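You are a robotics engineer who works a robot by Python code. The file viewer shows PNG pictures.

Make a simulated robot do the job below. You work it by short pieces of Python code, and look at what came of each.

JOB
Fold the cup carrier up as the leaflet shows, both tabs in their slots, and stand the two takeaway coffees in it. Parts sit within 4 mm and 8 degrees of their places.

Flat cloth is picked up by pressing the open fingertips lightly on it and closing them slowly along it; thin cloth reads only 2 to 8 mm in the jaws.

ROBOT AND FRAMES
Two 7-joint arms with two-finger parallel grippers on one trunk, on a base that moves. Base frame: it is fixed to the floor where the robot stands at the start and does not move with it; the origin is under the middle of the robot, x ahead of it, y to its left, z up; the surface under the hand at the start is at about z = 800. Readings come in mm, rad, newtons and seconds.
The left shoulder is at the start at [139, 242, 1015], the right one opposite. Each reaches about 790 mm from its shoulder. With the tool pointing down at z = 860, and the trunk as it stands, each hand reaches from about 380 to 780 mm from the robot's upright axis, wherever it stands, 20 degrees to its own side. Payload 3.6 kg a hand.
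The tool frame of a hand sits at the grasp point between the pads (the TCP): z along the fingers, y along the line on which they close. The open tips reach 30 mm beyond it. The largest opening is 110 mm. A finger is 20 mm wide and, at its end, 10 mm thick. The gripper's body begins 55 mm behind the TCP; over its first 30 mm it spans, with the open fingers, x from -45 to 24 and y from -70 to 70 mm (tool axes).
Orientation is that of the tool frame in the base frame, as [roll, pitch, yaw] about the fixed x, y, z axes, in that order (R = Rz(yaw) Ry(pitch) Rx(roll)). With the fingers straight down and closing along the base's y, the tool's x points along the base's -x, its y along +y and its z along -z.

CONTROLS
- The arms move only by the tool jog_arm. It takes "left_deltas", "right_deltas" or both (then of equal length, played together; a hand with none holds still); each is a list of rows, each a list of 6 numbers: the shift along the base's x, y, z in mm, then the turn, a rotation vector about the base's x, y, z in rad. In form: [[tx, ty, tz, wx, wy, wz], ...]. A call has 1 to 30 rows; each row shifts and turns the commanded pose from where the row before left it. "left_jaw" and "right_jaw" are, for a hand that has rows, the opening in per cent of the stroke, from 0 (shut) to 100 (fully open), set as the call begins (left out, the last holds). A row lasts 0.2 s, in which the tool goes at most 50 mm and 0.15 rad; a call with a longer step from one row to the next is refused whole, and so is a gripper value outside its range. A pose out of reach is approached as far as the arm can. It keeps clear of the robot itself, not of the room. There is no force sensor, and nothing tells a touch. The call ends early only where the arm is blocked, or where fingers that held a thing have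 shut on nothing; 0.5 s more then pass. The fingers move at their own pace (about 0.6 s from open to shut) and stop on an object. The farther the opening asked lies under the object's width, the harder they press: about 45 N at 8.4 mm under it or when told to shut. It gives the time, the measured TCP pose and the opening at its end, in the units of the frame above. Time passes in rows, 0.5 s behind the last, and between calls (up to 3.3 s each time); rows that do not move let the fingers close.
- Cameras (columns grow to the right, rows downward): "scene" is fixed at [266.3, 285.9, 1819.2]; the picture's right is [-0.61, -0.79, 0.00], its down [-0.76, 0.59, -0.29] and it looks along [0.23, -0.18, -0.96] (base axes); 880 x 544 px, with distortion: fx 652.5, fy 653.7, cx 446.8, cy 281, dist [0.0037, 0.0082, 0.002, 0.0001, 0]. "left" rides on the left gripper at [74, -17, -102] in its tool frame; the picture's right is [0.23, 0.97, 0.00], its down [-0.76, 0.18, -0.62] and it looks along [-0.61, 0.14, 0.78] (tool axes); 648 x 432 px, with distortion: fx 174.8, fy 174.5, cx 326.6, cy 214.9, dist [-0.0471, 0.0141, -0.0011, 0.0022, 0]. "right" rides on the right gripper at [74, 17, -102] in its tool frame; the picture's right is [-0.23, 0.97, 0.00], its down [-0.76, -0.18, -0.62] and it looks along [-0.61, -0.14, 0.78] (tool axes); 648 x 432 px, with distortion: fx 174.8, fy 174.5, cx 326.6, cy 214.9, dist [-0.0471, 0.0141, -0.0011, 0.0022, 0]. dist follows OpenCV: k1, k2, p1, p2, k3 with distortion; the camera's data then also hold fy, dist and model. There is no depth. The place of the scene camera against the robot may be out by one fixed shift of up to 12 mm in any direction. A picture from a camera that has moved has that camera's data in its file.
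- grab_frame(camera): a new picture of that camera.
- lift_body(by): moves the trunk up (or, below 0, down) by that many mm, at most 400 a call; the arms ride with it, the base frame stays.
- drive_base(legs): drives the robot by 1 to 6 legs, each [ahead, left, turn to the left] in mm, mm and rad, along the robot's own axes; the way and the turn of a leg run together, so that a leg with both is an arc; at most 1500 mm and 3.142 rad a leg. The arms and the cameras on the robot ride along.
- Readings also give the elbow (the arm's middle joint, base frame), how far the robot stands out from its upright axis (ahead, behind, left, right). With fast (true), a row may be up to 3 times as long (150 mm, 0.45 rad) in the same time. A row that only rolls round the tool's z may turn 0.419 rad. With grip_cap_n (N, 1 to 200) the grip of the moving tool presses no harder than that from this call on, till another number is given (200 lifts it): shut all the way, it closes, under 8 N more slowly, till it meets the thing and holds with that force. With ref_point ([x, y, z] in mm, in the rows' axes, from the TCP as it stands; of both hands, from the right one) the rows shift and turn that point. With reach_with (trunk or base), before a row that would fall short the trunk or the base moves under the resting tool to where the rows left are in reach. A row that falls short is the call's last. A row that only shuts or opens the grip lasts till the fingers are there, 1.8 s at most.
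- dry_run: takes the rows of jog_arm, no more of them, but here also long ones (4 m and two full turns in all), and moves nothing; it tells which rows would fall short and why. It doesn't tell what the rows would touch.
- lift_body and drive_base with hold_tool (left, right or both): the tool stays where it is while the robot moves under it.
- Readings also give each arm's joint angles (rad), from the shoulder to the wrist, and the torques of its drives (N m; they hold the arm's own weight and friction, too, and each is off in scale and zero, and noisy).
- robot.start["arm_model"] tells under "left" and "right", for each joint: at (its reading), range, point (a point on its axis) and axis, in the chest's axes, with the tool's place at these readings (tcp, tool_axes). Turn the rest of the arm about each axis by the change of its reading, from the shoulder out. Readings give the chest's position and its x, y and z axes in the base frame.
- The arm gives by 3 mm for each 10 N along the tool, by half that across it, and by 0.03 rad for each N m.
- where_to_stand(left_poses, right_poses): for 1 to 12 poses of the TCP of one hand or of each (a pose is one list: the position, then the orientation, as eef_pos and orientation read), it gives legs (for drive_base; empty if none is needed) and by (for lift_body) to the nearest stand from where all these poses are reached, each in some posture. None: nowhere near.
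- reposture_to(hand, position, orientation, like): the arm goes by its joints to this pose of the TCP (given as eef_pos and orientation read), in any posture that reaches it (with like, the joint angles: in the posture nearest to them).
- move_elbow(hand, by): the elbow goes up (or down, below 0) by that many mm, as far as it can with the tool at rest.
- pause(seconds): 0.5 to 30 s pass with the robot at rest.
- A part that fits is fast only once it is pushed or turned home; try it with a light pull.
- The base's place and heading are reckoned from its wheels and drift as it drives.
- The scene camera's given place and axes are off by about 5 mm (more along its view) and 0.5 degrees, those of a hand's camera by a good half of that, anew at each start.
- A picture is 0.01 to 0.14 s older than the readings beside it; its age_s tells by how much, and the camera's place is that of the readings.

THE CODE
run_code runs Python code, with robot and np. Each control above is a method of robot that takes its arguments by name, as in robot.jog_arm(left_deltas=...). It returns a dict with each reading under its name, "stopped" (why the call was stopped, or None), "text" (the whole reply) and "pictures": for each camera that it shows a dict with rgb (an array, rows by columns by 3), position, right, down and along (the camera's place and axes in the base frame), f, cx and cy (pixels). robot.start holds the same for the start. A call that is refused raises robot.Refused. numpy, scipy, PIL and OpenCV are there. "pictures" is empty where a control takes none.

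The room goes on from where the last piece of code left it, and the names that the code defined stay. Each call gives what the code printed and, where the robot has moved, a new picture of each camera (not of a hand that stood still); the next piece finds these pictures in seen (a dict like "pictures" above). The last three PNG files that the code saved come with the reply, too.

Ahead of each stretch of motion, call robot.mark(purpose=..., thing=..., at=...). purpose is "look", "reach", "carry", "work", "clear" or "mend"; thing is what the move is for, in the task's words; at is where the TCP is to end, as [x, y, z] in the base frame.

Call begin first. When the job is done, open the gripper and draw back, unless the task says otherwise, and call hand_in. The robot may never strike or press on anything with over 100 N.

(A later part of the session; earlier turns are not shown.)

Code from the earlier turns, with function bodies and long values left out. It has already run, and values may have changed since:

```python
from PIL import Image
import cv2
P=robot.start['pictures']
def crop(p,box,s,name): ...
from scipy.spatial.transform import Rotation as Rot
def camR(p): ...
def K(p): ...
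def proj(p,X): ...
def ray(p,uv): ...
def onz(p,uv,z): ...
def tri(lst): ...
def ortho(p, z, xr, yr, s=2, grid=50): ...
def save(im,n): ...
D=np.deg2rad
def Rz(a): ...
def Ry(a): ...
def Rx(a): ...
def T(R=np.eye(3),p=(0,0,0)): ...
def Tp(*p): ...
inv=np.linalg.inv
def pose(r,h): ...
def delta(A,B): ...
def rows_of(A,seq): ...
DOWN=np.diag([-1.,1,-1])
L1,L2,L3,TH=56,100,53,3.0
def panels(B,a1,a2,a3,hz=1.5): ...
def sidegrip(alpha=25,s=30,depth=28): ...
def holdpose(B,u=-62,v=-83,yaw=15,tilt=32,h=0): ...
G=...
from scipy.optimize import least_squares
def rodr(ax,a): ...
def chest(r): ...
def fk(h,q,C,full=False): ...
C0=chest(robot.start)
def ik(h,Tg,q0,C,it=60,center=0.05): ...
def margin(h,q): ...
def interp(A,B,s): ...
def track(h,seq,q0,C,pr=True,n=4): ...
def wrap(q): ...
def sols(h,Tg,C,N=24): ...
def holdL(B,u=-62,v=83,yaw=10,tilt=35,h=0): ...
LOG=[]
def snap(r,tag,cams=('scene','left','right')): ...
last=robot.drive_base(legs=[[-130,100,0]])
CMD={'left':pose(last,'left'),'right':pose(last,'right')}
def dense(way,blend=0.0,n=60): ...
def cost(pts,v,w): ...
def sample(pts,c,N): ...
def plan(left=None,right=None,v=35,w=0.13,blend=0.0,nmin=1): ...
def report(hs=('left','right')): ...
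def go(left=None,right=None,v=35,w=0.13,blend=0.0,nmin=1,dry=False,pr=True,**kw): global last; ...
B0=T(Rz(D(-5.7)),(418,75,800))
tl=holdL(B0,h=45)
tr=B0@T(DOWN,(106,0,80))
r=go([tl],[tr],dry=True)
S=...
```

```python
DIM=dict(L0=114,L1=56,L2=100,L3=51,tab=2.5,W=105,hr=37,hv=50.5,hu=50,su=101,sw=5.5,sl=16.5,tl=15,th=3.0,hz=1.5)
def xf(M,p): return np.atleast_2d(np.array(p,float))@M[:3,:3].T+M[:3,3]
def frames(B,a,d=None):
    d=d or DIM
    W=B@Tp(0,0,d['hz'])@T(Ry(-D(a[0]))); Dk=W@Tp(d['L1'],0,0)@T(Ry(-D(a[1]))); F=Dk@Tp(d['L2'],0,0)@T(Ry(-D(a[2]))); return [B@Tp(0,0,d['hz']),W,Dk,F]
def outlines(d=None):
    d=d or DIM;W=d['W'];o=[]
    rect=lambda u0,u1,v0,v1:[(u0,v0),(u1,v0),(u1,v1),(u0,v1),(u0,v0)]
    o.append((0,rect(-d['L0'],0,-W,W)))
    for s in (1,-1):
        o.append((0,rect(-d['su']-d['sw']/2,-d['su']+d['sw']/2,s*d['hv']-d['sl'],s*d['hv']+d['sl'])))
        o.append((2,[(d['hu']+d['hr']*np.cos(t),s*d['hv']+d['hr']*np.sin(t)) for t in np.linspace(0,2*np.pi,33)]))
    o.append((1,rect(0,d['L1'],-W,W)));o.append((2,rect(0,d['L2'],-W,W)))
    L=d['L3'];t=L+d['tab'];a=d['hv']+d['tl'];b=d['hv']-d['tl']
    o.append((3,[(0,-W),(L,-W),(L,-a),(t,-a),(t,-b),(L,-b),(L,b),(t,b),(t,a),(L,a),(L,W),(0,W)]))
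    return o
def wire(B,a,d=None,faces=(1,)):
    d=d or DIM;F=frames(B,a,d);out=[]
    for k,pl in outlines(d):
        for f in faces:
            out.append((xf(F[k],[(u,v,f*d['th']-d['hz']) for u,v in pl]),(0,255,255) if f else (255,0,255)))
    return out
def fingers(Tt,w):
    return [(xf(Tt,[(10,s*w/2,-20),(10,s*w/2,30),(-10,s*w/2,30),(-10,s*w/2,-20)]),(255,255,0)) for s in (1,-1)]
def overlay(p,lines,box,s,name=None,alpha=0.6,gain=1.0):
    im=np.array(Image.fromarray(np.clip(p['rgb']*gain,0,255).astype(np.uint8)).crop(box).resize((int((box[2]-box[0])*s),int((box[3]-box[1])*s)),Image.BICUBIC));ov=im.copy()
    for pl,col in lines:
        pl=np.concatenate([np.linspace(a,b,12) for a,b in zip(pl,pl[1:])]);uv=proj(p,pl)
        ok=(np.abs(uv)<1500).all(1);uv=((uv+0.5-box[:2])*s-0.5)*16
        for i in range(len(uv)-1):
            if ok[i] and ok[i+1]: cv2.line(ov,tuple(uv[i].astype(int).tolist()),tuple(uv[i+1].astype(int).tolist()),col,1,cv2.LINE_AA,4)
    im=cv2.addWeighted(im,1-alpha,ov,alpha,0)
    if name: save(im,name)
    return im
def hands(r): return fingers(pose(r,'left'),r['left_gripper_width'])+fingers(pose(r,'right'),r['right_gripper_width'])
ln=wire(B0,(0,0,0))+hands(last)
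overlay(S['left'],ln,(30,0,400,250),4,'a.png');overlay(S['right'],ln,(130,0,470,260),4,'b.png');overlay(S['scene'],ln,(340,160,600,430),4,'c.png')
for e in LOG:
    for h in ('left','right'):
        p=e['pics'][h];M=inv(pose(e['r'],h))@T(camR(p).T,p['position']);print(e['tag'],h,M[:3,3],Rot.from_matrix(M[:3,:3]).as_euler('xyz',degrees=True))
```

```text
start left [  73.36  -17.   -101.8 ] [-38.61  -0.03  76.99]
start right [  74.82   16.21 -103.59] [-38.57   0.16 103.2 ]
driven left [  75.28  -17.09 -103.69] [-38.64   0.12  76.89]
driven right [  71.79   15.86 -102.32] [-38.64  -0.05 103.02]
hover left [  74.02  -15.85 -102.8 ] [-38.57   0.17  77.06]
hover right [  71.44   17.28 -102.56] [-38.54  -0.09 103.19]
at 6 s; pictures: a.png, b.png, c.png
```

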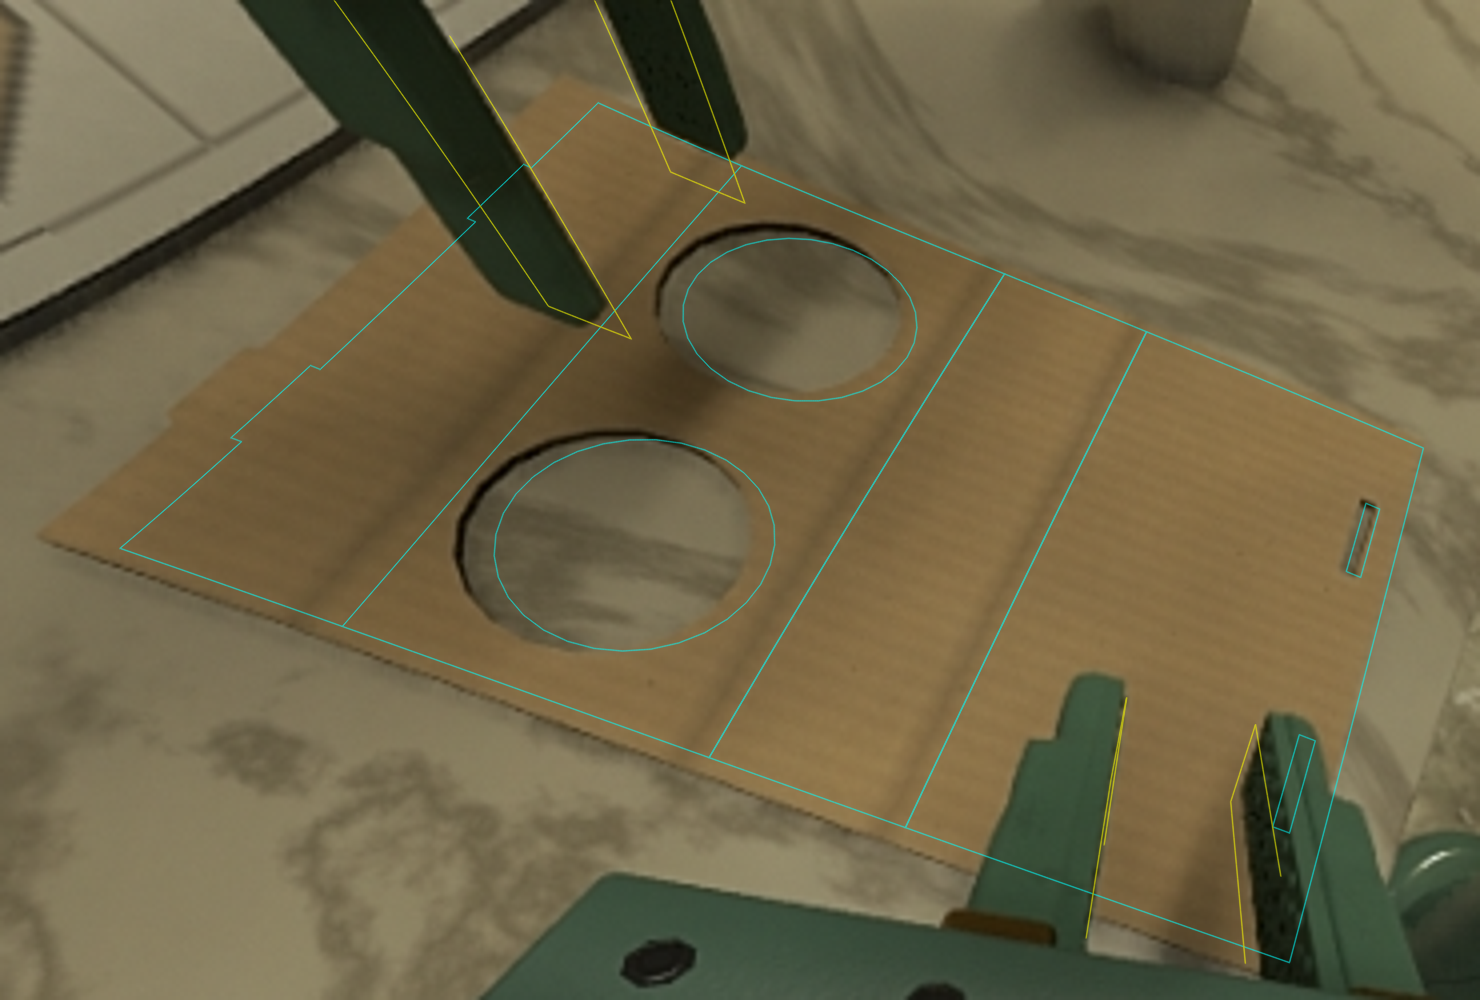

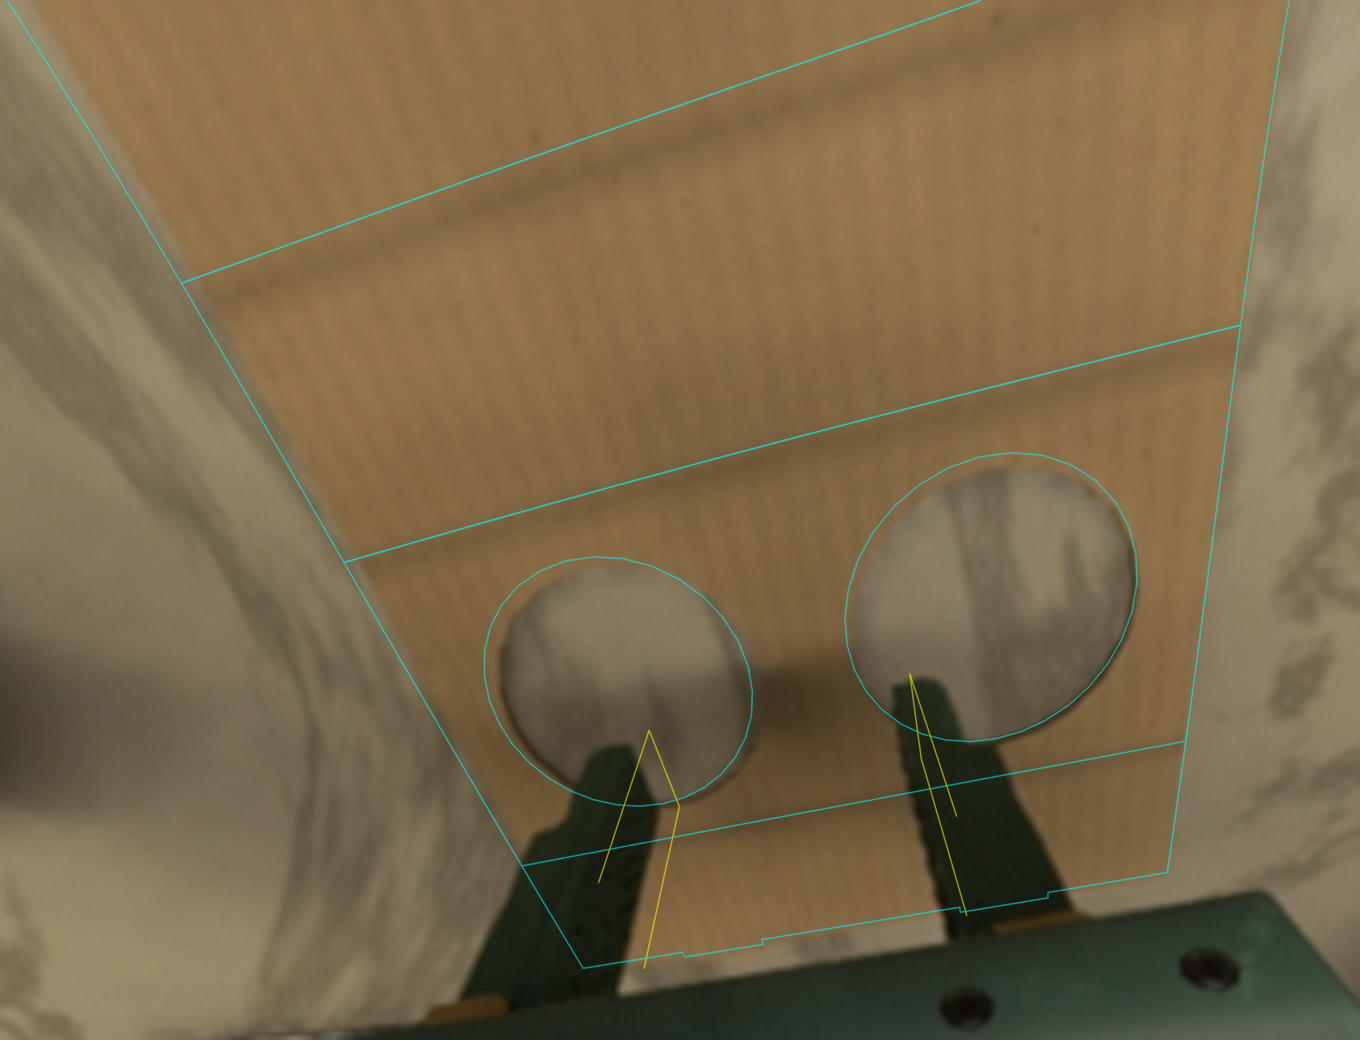

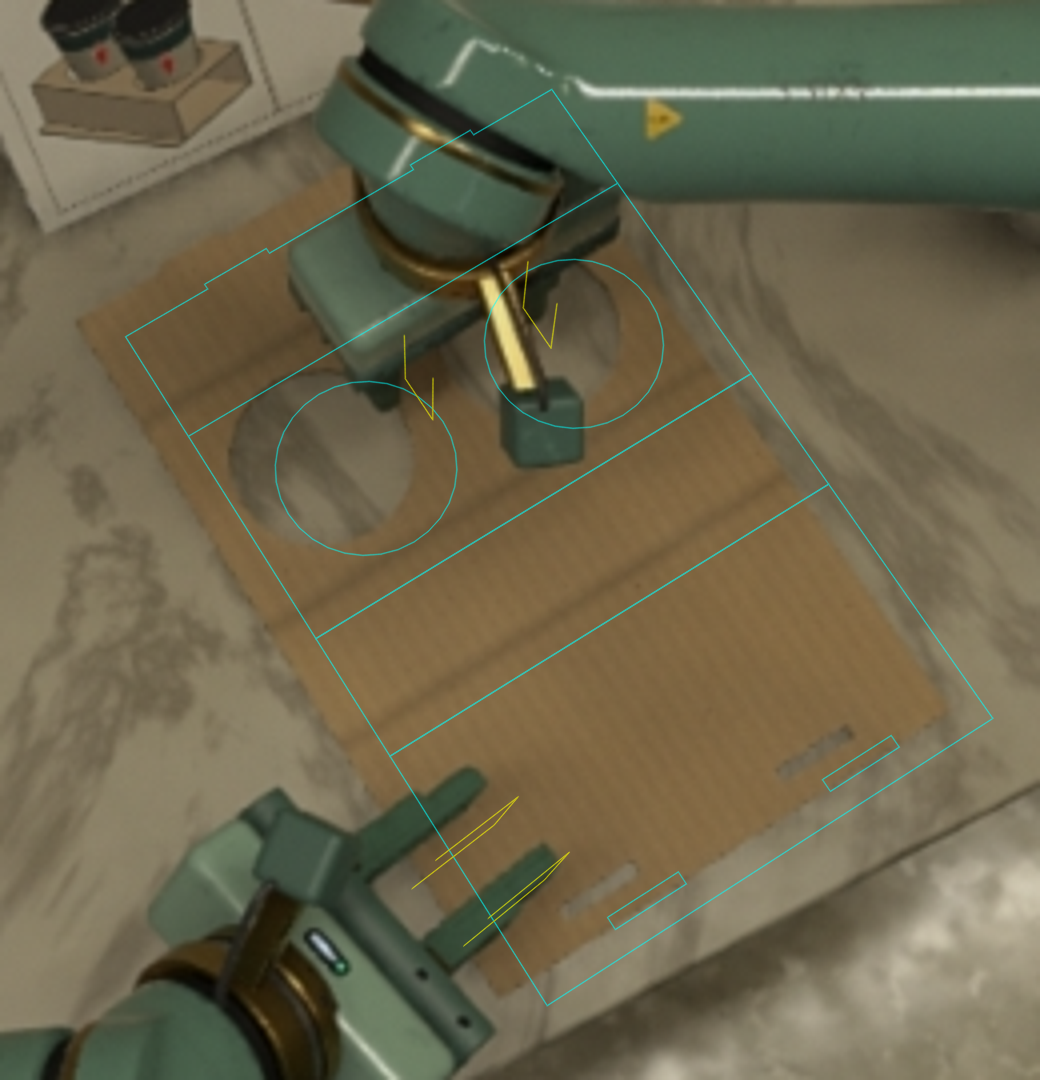

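```python
def tiles(items,name,s=10,hw=18,cols=4):
    ims=[]
    for p,(cx,cy),g in items:
        x0,y0=int(cx)-hw,int(cy)-hw
        a=np.clip((p['rgb']/255.)**0.7*255*g,0,255).astype(np.uint8)
        im=np.array(Image.fromarray(a).crop((x0,y0,x0+2*hw,y0+2*hw)).resize((2*hw*s,2*hw*s),Image.BICUBIC))
        for x in range(x0,x0+2*hw):
            if x%5==0:
                c=int((x-x0+.5)*s);cv2.putText(im,str(x),(c-12,10),0,0.35,(255,255,255),1)
                for y in range(y0,y0+2*hw):
                    if y%5==0: cv2.circle(im,(c,int((y-y0+.5)*s)),1,(255,0,0),-1)
        for y in range(y0,y0+2*hw):
            if y%5==0: cv2.putText(im,str(y),(0,int((y-y0+.5)*s)+4),0,0.35,(255,255,255),1)
        ims.append(im)
    while len(ims)%cols: ims.append(ims[0]*0)
    save(np.vstack([np.hstack(ims[i:i+cols]) for i in range(0,len(ims),cols)]),name)
tiles([(P['left'],(254,168),1.2),(P['left'],(392,198),1.2),(S['left'],(308,180),1.2),(S['left'],(346,188),1.2),
       (P['right'],(260,200),1.2),(P['right'],(392,174),1.2),(S['right'],(288,194),1.2),(S['right'],(357,180),1.2),
       (S['left'],(204,32),1.2),(S['left'],(170,72),1.2),(S['left'],(370,134),1.2),(S['left'],(82,96),1.2)],'a.png')
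tiles([(S['left'],(195,240),1.2),(S['left'],(264,252),1.2),(S['left'],(410,273),1.2),(S['left'],(459,279),1.2),
       (P['right'],(200,276),1.4),(P['right'],(244,270),1.4),(P['right'],(372,252),1.4),(P['right'],(432,242),1.4),
       (S['scene'],(455,358),1.2),(S['scene'],(472,378),1.2),(LOG[1]['pics']['scene'],(558,288),1.2),(P['scene'],(548,170),1.2)],'b.png')
```

```text
at 6 s; pictures: a.png, b.png
```

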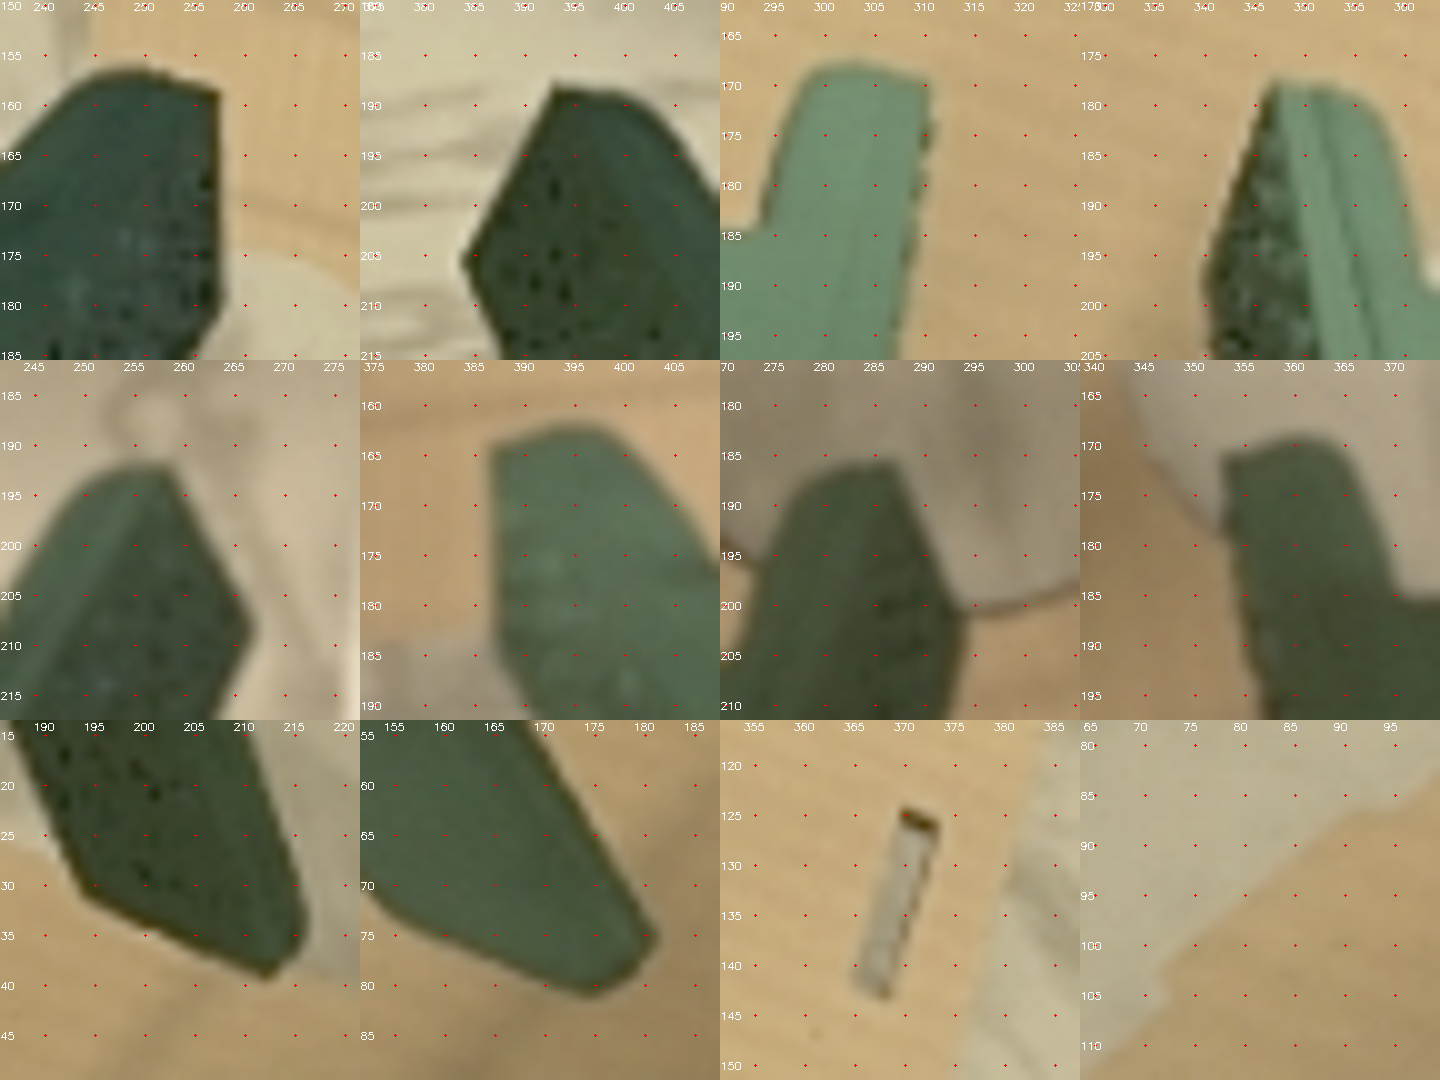

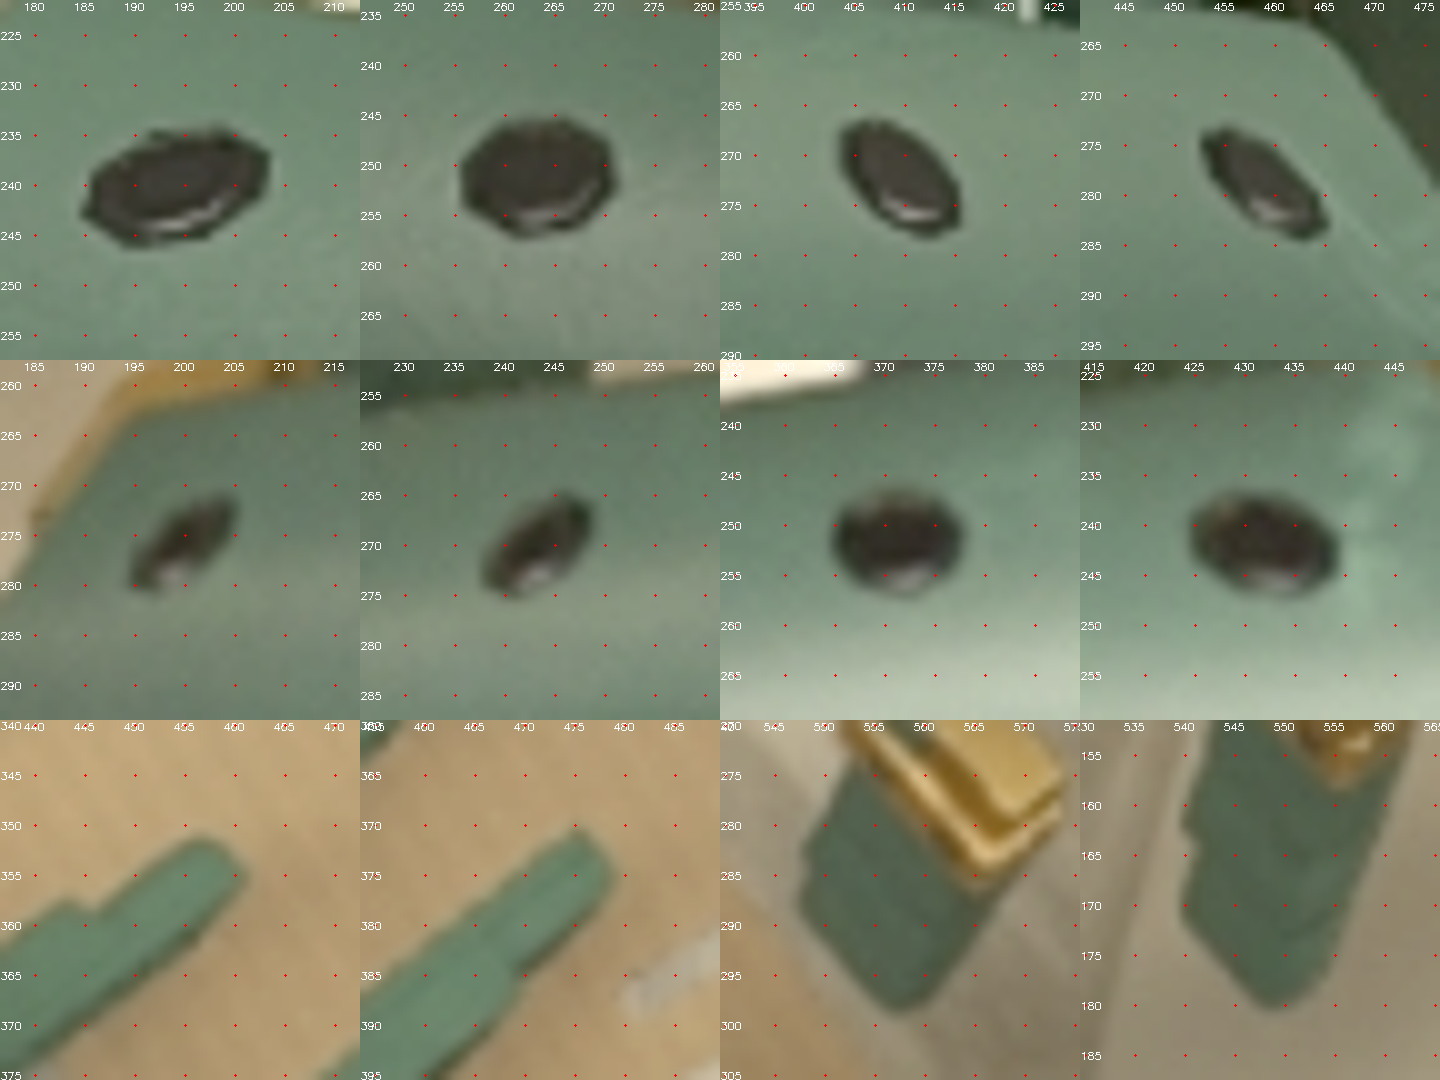

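```python
MN={'left':T(Rot.from_euler('xyz',[-38.6,0,76.9],degrees=True).as_matrix(),(73.8,-16.7,-102.4)),'right':T(Rot.from_euler('xyz',[-38.6,0,103.1],degrees=True).as_matrix(),(73.8,16.7,-102.4))}
def camT(p): return T(camR(p).T,p['position'])
def withT(p,M):
    q=dict(p);q['position']=M[:3,3];q['right'],q['down'],q['along']=M[:3,:3].T;return q
def tcp_est(e,h): return interp(pose(e['r'],h),camT(e['pics'][h])@inv(MN[h]),0.5)
def se3(x): return T(Rot.from_rotvec(D(np.array(x[3:6]))).as_matrix(),x[:3])
def wd(M,x): return T(Rot.from_rotvec(D(np.array(x[3:6]))).as_matrix()@M[:3,:3],M[:3,3]+x[:3])
PAR={'B':np.array([422,76,799.,-5.7]),'dim':np.array([114,56,100,52,105,37,50.5,50,101.]),'m_left':np.zeros(6),'m_right':np.zeros(6),'m_scene':np.array([-12,-10,0,0,0,0.]),
     'drift':np.zeros(3),'screw':np.array([25,-62,25,48.]),'tip':np.array([10,30.])}
PRI={'m_left':(np.zeros(6),[3,3,3,.35,.35,.35]),'m_right':(np.zeros(6),[3,3,3,.35,.35,.35]),'m_scene':(np.zeros(6),[9,9,11,.5,.5,.5]),'drift':(np.zeros(3),[4,4,.3]),'tip':(np.array([10,30.]),[.3,.5])}
DK=['L0','L1','L2','L3','W','hr','hv','hu','su']
def addshot(i):
    for h in ('left','right'):
        PAR.setdefault(f'n{i}{h}',np.zeros(6));PRI[f'n{i}{h}']=(np.zeros(6),[.8,.8,.7,.09,.09,.09])
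for i in range(3): addshot(i)
def getB(Q): return T(Rz(D(Q['B'][3])),Q['B'][:3])
def getD(Q): return {**DIM,**dict(zip(DK,Q['dim']))}
def tcp(Q,i,h):
    e=LOG[i]
    if 'T'+h not in e: e['T'+h]=tcp_est(e,h)
    M=wd(e['T'+h],Q.get(f'n{i%len(LOG)}{h}',np.zeros(6)))
    if i==0: M=T(Rz(D(Q['drift'][2])),(*Q['drift'][:2],0))@M
    return M
def cam(Q,i,c):
    p=LOG[i]['pics'][c]
    return withT(p,wd(camT(P['scene']),Q['m_scene']) if c=='scene' else tcp(Q,i,c)@wd(MN[c],Q['m_'+c]))
FO=[(0,'left','left',110,1,-1,257.6,158.5),(0,'left','left',110,-1,-1,257.9,180.3),(0,'left','left',110,1,1,392.8,187.5),(0,'left','left',110,-1,1,383.4,205.7),
(2,'left','left',27.5,1,-1,310.9,169.7),(2,'left','left',27.5,1,1,346.7,177.3),(2,'left','left',27.5,-1,1,339.8,196.7),
(0,'right','right',110,1,-1,258.8,191.9),(0,'right','right',110,-1,-1,267.4,208.9),(0,'right','right',110,1,1,386.4,163.9),(0,'right','right',110,-1,1,386.8,184),
(2,'right','right',55,1,-1,287.2,185.3),(2,'right','right',55,-1,-1,294.4,203),(2,'right','right',55,1,1,352.5,171),
(2,'left','right',55,-1,-1,194,31.7),(2,'left','right',55,1,-1,212.4,39.8),(2,'left','right',55,1,1,181.7,75.2),
(2,'scene','left',27.5,1,-1,461.3,355.2),(2,'scene','left',27.5,1,1,475,370.3)]
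SC={'left':[(194.2,240.2),(263.3,251.2),(409.5,272.2),(458.8,278.7)],'right':[(199.9,275.8),(243.3,270),(371.3,251.7),(432,242)]}
def bpt(d,name):
    L=d['L1']+d['L2']+d['L3'];return {'FL':(L,d['W']),'FR':(L,-d['W']),'NL':(-d['L0'],d['W']),'NR':(-d['L0'],-d['W']),'SR':(-d['su'],-d['hv']),'SL':(-d['su'],d['hv']),'HL':(d['L1']+d['hu'],d['hv']),'HR':(d['L1']+d['hu'],-d['hv'])}[name]+(d['th'],)
def cp(x,y,ox,oy,s): return (ox+x/s-.5,oy+y/s-.5)
def op(i,c,x,y): return tuple(proj(LOG[i]['pics'][c],(660-y/3.2,220-x/3.2,802))[0])
MO=[(2,'left','FL',cp(38,536,30,0,4)),(2,'left','FR',cp(560,77,30,0,4)),(2,'left','NR',cp(1423,446,30,0,4)),(2,'left','SR',(369.1,133.6)),
(2,'right','FL',cp(1168,873,130,0,4)),(2,'right','HL',cp(1000,622,130,0,4)),(2,'right','HR',cp(631,700,130,0,4)),
(1,'scene','FL',op(1,'scene',156,22)),(1,'scene','FR',op(1,'scene',833,90)),(1,'scene','NL',op(1,'scene',54,1060)),(1,'scene','NR',op(1,'scene',727,1130)),(1,'scene','SL',op(1,'scene',234,1034)),(1,'scene','SR',op(1,'scene',558,1067)),
(0,'left','FL',op(0,'left',186,90)),(0,'left','NL',op(0,'left',80,1113)),(0,'left','NR',op(0,'left',749,1184)),(0,'left','SL',op(0,'left',260,1087)),(0,'left','SR',op(0,'left',580,1121)),
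(1,'right','NL',op(1,'right',98,1086)),(1,'right','NR',op(1,'right',758,1153)),(1,'right','SL',op(1,'right',273,1061)),(1,'right','SR',op(1,'right',589,1093)),
(0,'right','FL',op(0,'right',206,82)),(0,'right','FR',op(0,'right',867,148))]
EO=[]
def epts(d,kind,t):
    L=d['L1']+d['L2']+d['L3'];o=np.ones_like(t)
    if kind in('L','R'): u=t;v=o*d['W']*(1 if kind=='L' else -1)
    elif kind in('HL','HR'): u=d['L1']+d['hu']+d['hr']*np.cos(t/37);v=d['hv']*(1 if kind=='HL' else -1)+d['hr']*np.sin(t/37)
    else: v=t;u=o*{'N':-d['L0'],'F':L,'C1':0,'C2':d['L1'],'C3':d['L1']+d['L2']}[kind]
    return np.c_[u,v,o*d['th']]
EXTRA=[]
def resid(Q,parts=False):
    cs={}
    def cm(i,c):
        if (i,c) not in cs: cs[i,c]=cam(Q,i,c)
        return cs[i,c]
    B=getB(Q);d=getD(Q);R={}
    R['f']=np.concatenate([(proj(cm(i,c),xf(tcp(Q,i,h),(sx*Q['tip'][0],sy*w/2,Q['tip'][1])))[0]-(u,v))/.35 for i,c,h,w,sx,sy,u,v in FO])
    s=Q['screw'];R['s']=np.concatenate([(proj(cm(2,h),xf(tcp(Q,2,h),[(s[0],y,s[1]) for y in(-s[3],-s[2],s[2],s[3])]))-SC[h]).ravel()/.4 for h in SC])
    R['m']=np.concatenate([(proj(cm(i,c),xf(B,bpt(d,n)))[0]-uv)/(3 if n[0]=='H' else .7) for i,c,n,uv in MO])
    if EO: R['e']=np.concatenate([((proj(cm(i,c),xf(B,epts(d,k,t)))-uv)*n).sum(1)/sg for i,c,k,t,uv,n,sg in EO])
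    R['p']=np.concatenate([(Q[k]-m)/np.array(s) for k,(m,s) in PRI.items()]+[(Q['dim']-[114,56,100,52,105,37,50.5,50,101])/5])
    for j,f in enumerate(EXTRA): R[f'x{j}']=np.atleast_1d(f(Q,cm))
    return R if parts else np.concatenate(list(R.values()))
def solve(keys=None):
    keys=keys or list(PAR);sz=np.cumsum([0]+[len(PAR[k]) for k in keys])
    un=lambda x:{**PAR,**{k:x[sz[i]:sz[i+1]] for i,k in enumerate(keys)}}
    r=least_squares(lambda x:resid(un(x)),np.concatenate([PAR[k] for k in keys]),loss='soft_l1',f_scale=1.5,x_scale='jac',max_nfev=25)
    PAR.update(un(r.x));sd=np.sqrt(np.diag(np.linalg.pinv(r.jac.T@r.jac)))
    for i,k in enumerate(keys): print(k,PAR[k],'+-',sd[sz[i]:sz[i+1]])
    print({k:round(float(np.sqrt((v**2).mean())),2) for k,v in resid(PAR,True).items()})
import time;t0=time.time();solve();print(time.time()-t0)
ln=wire(getB(PAR),(0,0,0),getD(PAR))+fingers(tcp(PAR,2,'left'),27.5)+fingers(tcp(PAR,2,'right'),55)
overlay(cam(PAR,2,'left'),ln,(30,0,400,250),4,'a.png');overlay(cam(PAR,2,'right'),ln,(130,0,470,260),4,'b.png');
```

```text
B [422.85  82.15 799.07  -5.68] +- [3.24 0.77 1.12 0.15]
dim [113.65  54.66  99.51  51.51 103.81  37.    49.97  49.16 100.02] +- [3.17 3.82 3.99 3.99 0.51 5.   0.5  3.65 3.17]
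m_left [-5.66  1.23  5.37  0.05 -0.31 -0.09] +- [0.36 0.29 0.58 0.09 0.14 0.1 ]
m_right [-0.79  3.5   0.27 -0.44 -0.09 -0.06] +- [0.4  0.41 0.59 0.12 0.16 0.13]
m_scene [ -2.37  -5.11 -20.23  -0.17   0.27  -0.  ] +- [5.33 5.51 5.14 0.33 0.32 0.19]
drift [1.62 0.87 0.12] +- [1.29 1.85 0.2 ]
screw [ 22.61 -62.62  24.89  45.3 ] +- [0.61 0.69 0.3  0.52]
tip [ 9.43 29.94] +- [0.09 0.46]
n0left [ 0.04 -0.12 -0.01 -0.01 -0.   -0.  ] +- [0.76 0.76 0.68 0.09 0.09 0.09]
n0right [ 0.03  0.15  0.01  0.01 -0.    0.  ] +- [0.76 0.77 0.68 0.09 0.09 0.09]
n1left [ 0.  0.  0.  0.  0. -0.] +- [0.8  0.8  0.7  0.09 0.09 0.09]
n1right [-0.35 -0.04 -0.03 -0.    0.02  0.02] +- [0.74 0.7  0.68 0.09 0.09 0.09]
n2left [ 1.43 -0.03  0.19  0.02 -0.01  0.03] +- [0.82 0.64 0.58 0.09 0.08 0.09]
n2right [-0.73  0.08 -0.1   0.   -0.01 -0.03] +- [0.78 0.64 0.58 0.09 0.09 0.09]
{'f': 1.06, 's': 0.37, 'm': 0.33, 'p': 0.59}
4.465622186660767
at 6 s; pictures: a.png, b.png
```

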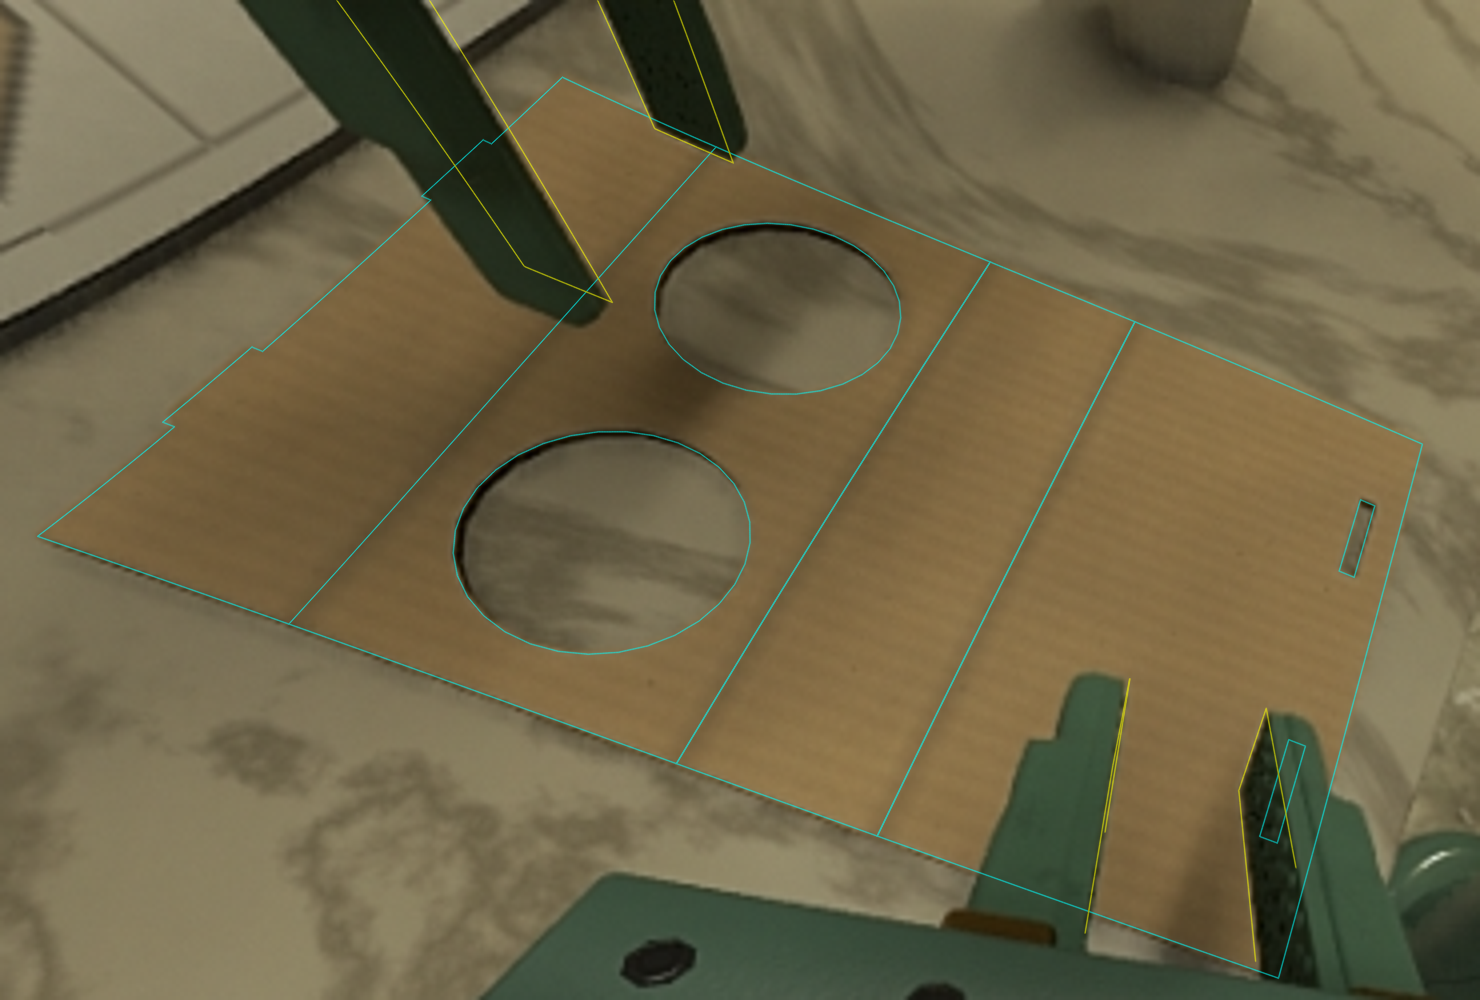

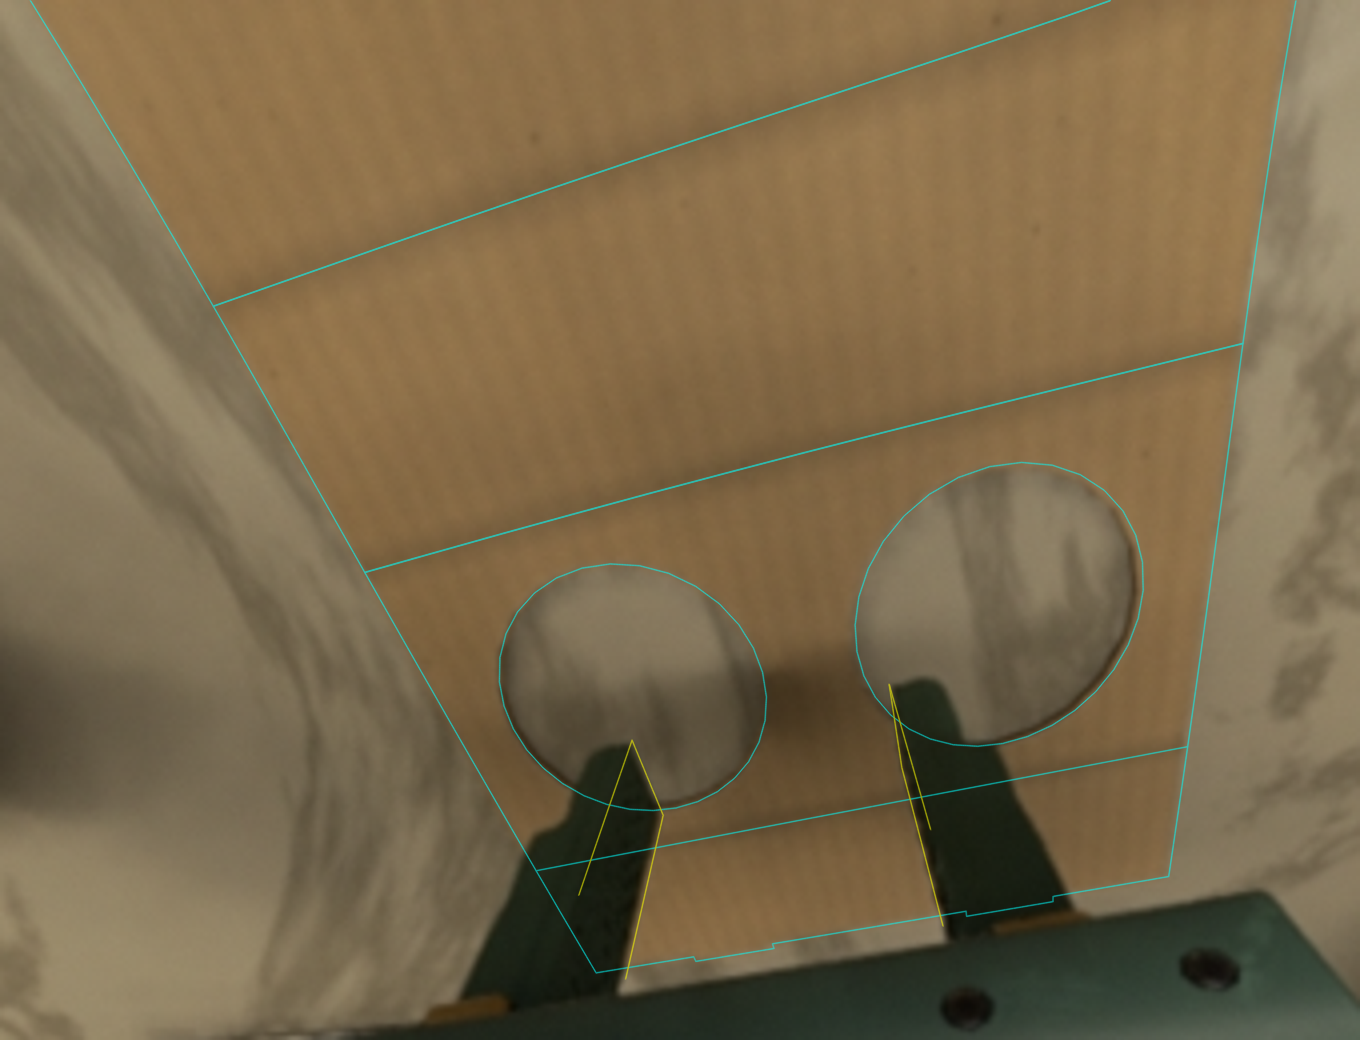

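```python
from scipy.ndimage import map_coordinates,gaussian_filter1d
PRI['tip']=(np.array([9.3,30.]),[1,.5])
def profile(p,pts_fn,offs):
    out=[]
    for o in offs:
        uv=proj(p,pts_fn(o));out.append([map_coordinates(p['rgb'][:,:,c].astype(float),[uv[:,1],uv[:,0]],order=1).mean() for c in range(3)])
    return np.array(out)
solve()
B=getB(PAR);d=getD(PAR)
try:
    import matplotlib; matplotlib.use('Agg'); import matplotlib.pyplot as plt; HAVE=True
except Exception as ex: HAVE=False
print(HAVE)
def plane_view(p,M,ur,vr,s=4,gain=1.3,grid=10):
    us=np.arange(ur[1],ur[0],-1/s);vs=np.arange(vr[1],vr[0],-1/s);U,V=np.meshgrid(us,vs,indexing='ij')
    uv=proj(p,xf(M,np.c_[U.ravel(),V.ravel(),0*U.ravel()])).astype(np.float32)
    im=cv2.remap(p['rgb'],uv[:,0].reshape(U.shape),uv[:,1].reshape(U.shape),cv2.INTER_CUBIC);im=np.clip(im*gain,0,255).astype(np.uint8)
    for u in range(int(np.ceil(ur[0]/grid))*grid,int(ur[1])+1,grid):
        r=int(round((ur[1]-u)*s));cv2.putText(im,str(u),(0,r+4),0,.35,(255,255,255),1)
        for v in range(int(np.ceil(vr[0]/grid))*grid,int(vr[1])+1,grid): cv2.circle(im,(int(round((vr[1]-v)*s)),r),1,(0,0,255),-1)
    for v in range(int(np.ceil(vr[0]/grid))*grid,int(vr[1])+1,grid): cv2.putText(im,str(v),(int((vr[1]-v)*s)-8,10),0,.35,(255,255,255),1)
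    return im
offs=np.arange(-12,12.1,.25)
for i,c in ((2,'left'),(2,'right'),(1,'scene'),(0,'left'),(0,'right')):
    p=cam(PAR,i,c);res=[]
    for u0 in (0,55,154):
        v=np.linspace(55,95,40) if u0>100 else np.linspace(-40,90,80)
        pr=profile(p,lambda o:xf(B,np.c_[0*v+u0+o,v,0*v+3]),offs).sum(1)
        f=least_squares(lambda x:x[0]+x[1]*offs-x[2]*np.exp(-.5*((offs-x[3])/x[4])**2)-pr,[pr.mean(),0,10,0,2]).x
        res.append(round(u0+f[3],1))
    print(i,c,res)
p=cam(PAR,2,'left')
offs=np.arange(-7,4,.25)
for s in (1,-1):
    c0=xf(B,(d['L1']+d['hu'],s*d['hv'],3))[0];dr=inv(B)[:3,:3]@(c0-p['position']);a0=np.arctan2(dr[1],dr[0]);t=a0+np.linspace(-.3,.3,30)
    pr=profile(p,lambda o:xf(B,np.c_[d['L1']+d['hu']+(37+o)*np.cos(t),s*d['hv']+(37+o)*np.sin(t),0*t+3]),offs).mean(1)
    print('tan',(np.hypot(*dr[:2])+37)/-dr[2]);print(np.c_[offs,pr].T.round(1))
save(plane_view(p,B@Tp(0,0,3),(-125,220),(-115,115),4),'a.png')
```

```text
B [422.86  82.14 799.05  -5.69] +- [3.24 0.77 1.12 0.15]
dim [113.65  54.65  99.51  51.51 103.81  37.    49.97  49.16 100.02] +- [3.17 3.82 3.99 3.99 0.51 5.   0.5  3.65 3.17]
m_left [-5.68  1.23  5.38  0.05 -0.31 -0.09] +- [0.36 0.29 0.58 0.09 0.14 0.1 ]
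m_right [-0.81  3.51  0.28 -0.44 -0.09 -0.05] +- [0.4  0.4  0.59 0.12 0.16 0.13]
m_scene [ -2.33  -5.03 -20.26  -0.18   0.27  -0.01] +- [5.33 5.51 5.15 0.33 0.32 0.19]
drift [1.63 0.87 0.12] +- [1.29 1.85 0.2 ]
screw [ 22.59 -62.61  24.89  45.3 ] +- [0.61 0.69 0.3  0.52]
tip [ 9.4  29.95] +- [0.09 0.46]
n0left [ 0.04 -0.12 -0.01 -0.01 -0.   -0.  ] +- [0.76 0.76 0.68 0.09 0.09 0.09]
n0right [ 0.02  0.16  0.01  0.01 -0.    0.  ] +- [0.76 0.77 0.68 0.09 0.09 0.09]
n1left [ 0.  0.  0. -0.  0. -0.] +- [0.8  0.8  0.7  0.09 0.09 0.09]
n1right [-0.36 -0.04 -0.03 -0.    0.02  0.02] +- [0.75 0.7  0.68 0.09 0.09 0.09]
n2left [ 1.46 -0.04  0.19  0.02 -0.01  0.03] +- [0.82 0.64 0.58 0.09 0.08 0.09]
n2right [-0.74  0.08 -0.11 -0.   -0.02 -0.03] +- [0.79 0.64 0.58 0.09 0.09 0.09]
{'f': 1.06, 's': 0.37, 'm': 0.33, 'p': 0.55}
False
2 left [np.float64(-1.1), np.float64(53.8), np.float64(153.6)]
2 right [np.float64(-0.5), np.float64(54.3), np.float64(153.4)]
1 scene [np.float64(-1.3), np.float64(53.4), np.float64(153.2)]
0 left [np.float64(-1.0), np.float64(53.8), np.float64(153.5)]
0 right [np.float64(-1.1), np.float64(53.8), np.float64(154.2)]
tan 1.224765368855631
[[-7.  -6.8 -6.5 -6.2 -6.  -5.8 -5.5 -5.2 -5.  -4.8 -4.5 -4.2 -4.  -3.8 -3.5 -3.2 -3.  -2.8 -2.5 -2.2 -2.  -1.8 -1.5 -1.2 -1.  -0.8 -0.5 -0.2  0.   0.2  0.5
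   0.8  1.   1.2  1.5  1.8  2.   2.2  2.5  2.8  3.   3.2  3.5  3.8]
 [77.  76.5 76.2 76.  75.9 75.9 76.  76.2 76.4 76.5 76.4 75.5 73.7 70.4 65.4 58.7 51.  42.6 34.2 26.8 20.9 16.4 14.1 13.7 15.2 18.9 24.5 31.7 39.7 48.  56.1
  62.9 68.3 72.2 74.5 75.8 76.3 76.3 76.1 75.8 75.5 75.1 74.8 74.6]]
tan 1.5694277873259712
[[-7.  -6.8 -6.5 -6.2 -6.  -5.8 -5.5 -5.2 -5.  -4.8 -4.5 -4.2 -4.  -3.8 -3.5 -3.2 -3.  -2.8 -2.5 -2.2 -2.  -1.8 -1.5 -1.2 -1.  -0.8 -0.5 -0.2  0.   0.2  0.5
   0.8  1.   1.2  1.5  1.8  2.   2.2  2.5  2.8  3.   3.2  3.5  3.8]
 [65.8 65.9 65.8 65.5 64.9 64.1 63.1 61.7 60.1 57.4 53.2 48.3 43.2 37.9 32.7 27.6 22.7 19.  16.3 14.4 13.1 12.5 12.6 13.2 16.7 22.5 29.5 37.  44.8 52.5 60.1
  66.9 71.9 75.5 78.1 80.  81.6 82.8 83.7 83.7 83.3 82.9 82.5 82.1]]
at 6 s; pictures: a.png
```

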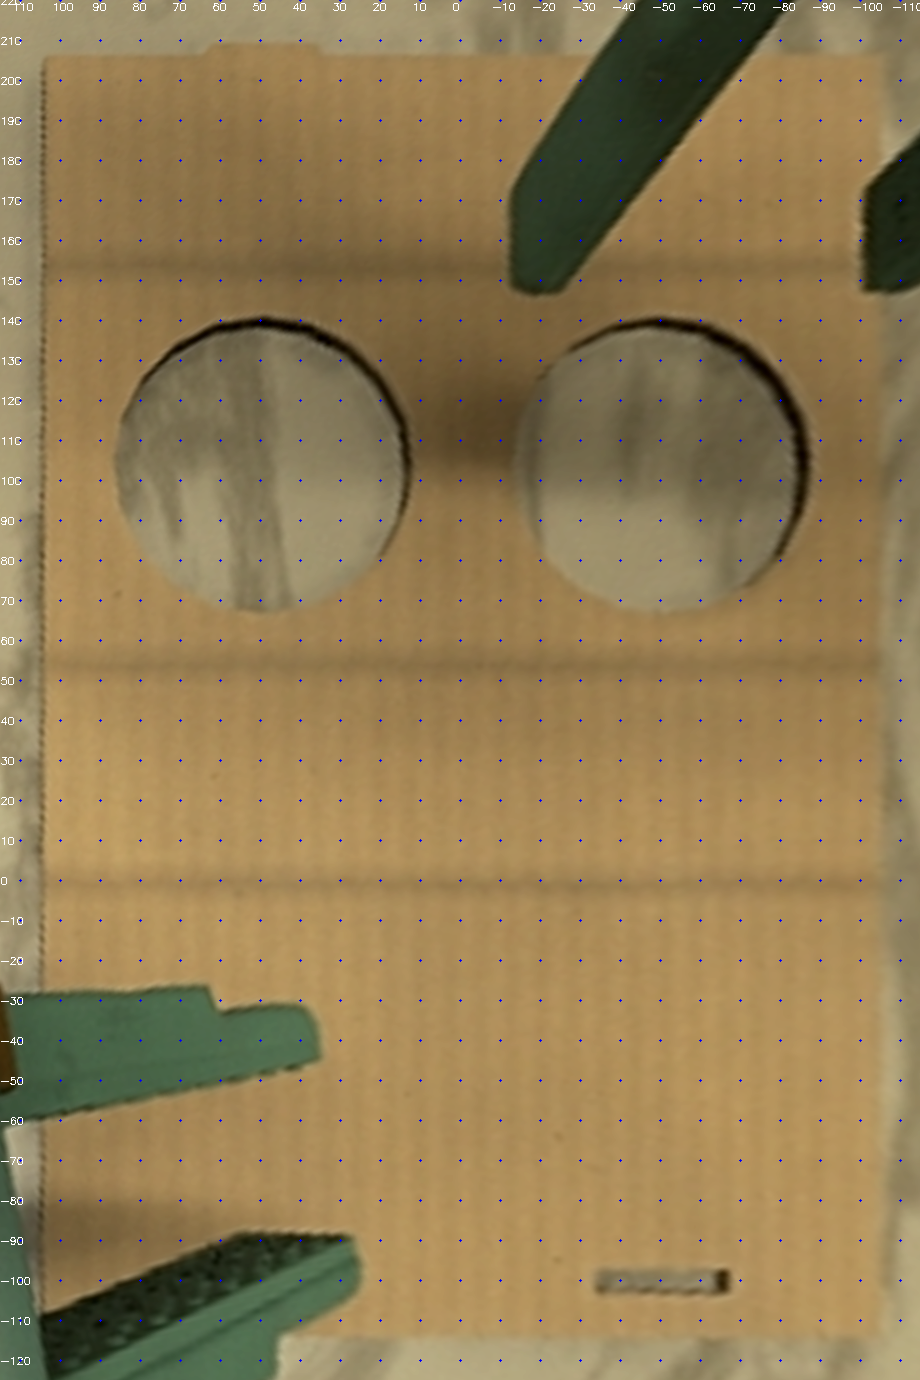

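```python
PAR['B'][:2]=xf(getB(PAR),(-1.1,0,0))[0][:2]
PAR['dim'][:]=[112.6,54.9,99.7,52.3,103.9,37,50,50,99.1]
DIM.update(dict(zip(DK,PAR['dim'])));DIM.update(tab=2.8,sw=6,sl=16.5,tl=14)
L1,L2=DIM['L1'],DIM['L2']
B0=getB(PAR);print(B0)
for h in CMD: print(h,delta(CMD[h],tcp(PAR,2,h)));CMD[h]=tcp(PAR,2,h)
tl=holdL(B0,u=-58,v=82,h=-3.0);tr=B0@T(DOWN,(104.9,0,30-1.3))
robot.mark(purpose='reach',thing='cup carrier',at=tr[:3,3].tolist())
go([Tp(0,0,12)@tl,tl],[Tp(0,0,12)@tr,tr],v=10,blend=.3,right_jaw=42)
S=snap(last,'down')
for h in CMD: print(h,delta(CMD[h],tcp(PAR,3,h)))
ln=wire(B0,(0,0,0))+fingers(tcp(PAR,3,'left'),27.5)+fingers(tcp(PAR,3,'right'),last['right_gripper_width'])
overlay(cam(PAR,3,'left'),ln,(0,0,400,250),3.6,'a.png');overlay(cam(PAR,3,'right'),ln,(200,80,460,260),5,'b.png');
```

```text
[[  1.     0.1    0.   421.77]
 [ -0.1    1.    -0.    82.25]
 [ -0.     0.     1.   799.05]
 [  0.     0.     0.     1.  ]]
left [-0.32 -0.86  2.41 -0.    0.    0.  ]
right [ 0.09 -2.53 -0.06 -0.   -0.    0.  ]
rows 7
left pos [368.5 193.2 828.3] meas-cmd [-1.83 -0.9   3.85 -0.44 -0.28  0.04] w 27.5 
   q [ 1.24  0.95 -1.04  2.09 -1.66  1.03 -0.92] tq [ 6.26  4.05  2.58  0.13 -0.63  0.61 -0.06] elb [184.1, 579.7, 900.1]
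right pos [524.   72.2 829.9] meas-cmd [-2.15  0.34  2.15  0.1   0.05 -0.19] w 46.3 
   q [ 2.06  0.05 -1.86  0.98 -1.81  1.71 -2.67] tq [20.99  1.12  6.18 -3.74 -0.19 -0.08 -0.03] elb [321.1, -133.0, 1053.4]
chest [-6.3, 97.7, 1022.2] t 7.9 stopped None
left [-1.23 -0.26  3.49 -0.01 -0.   -0.  ]
right [-1.35  0.9   2.15  0.    0.   -0.  ]
at 8 s; pictures: scene, right, left, a.png, b.png
```

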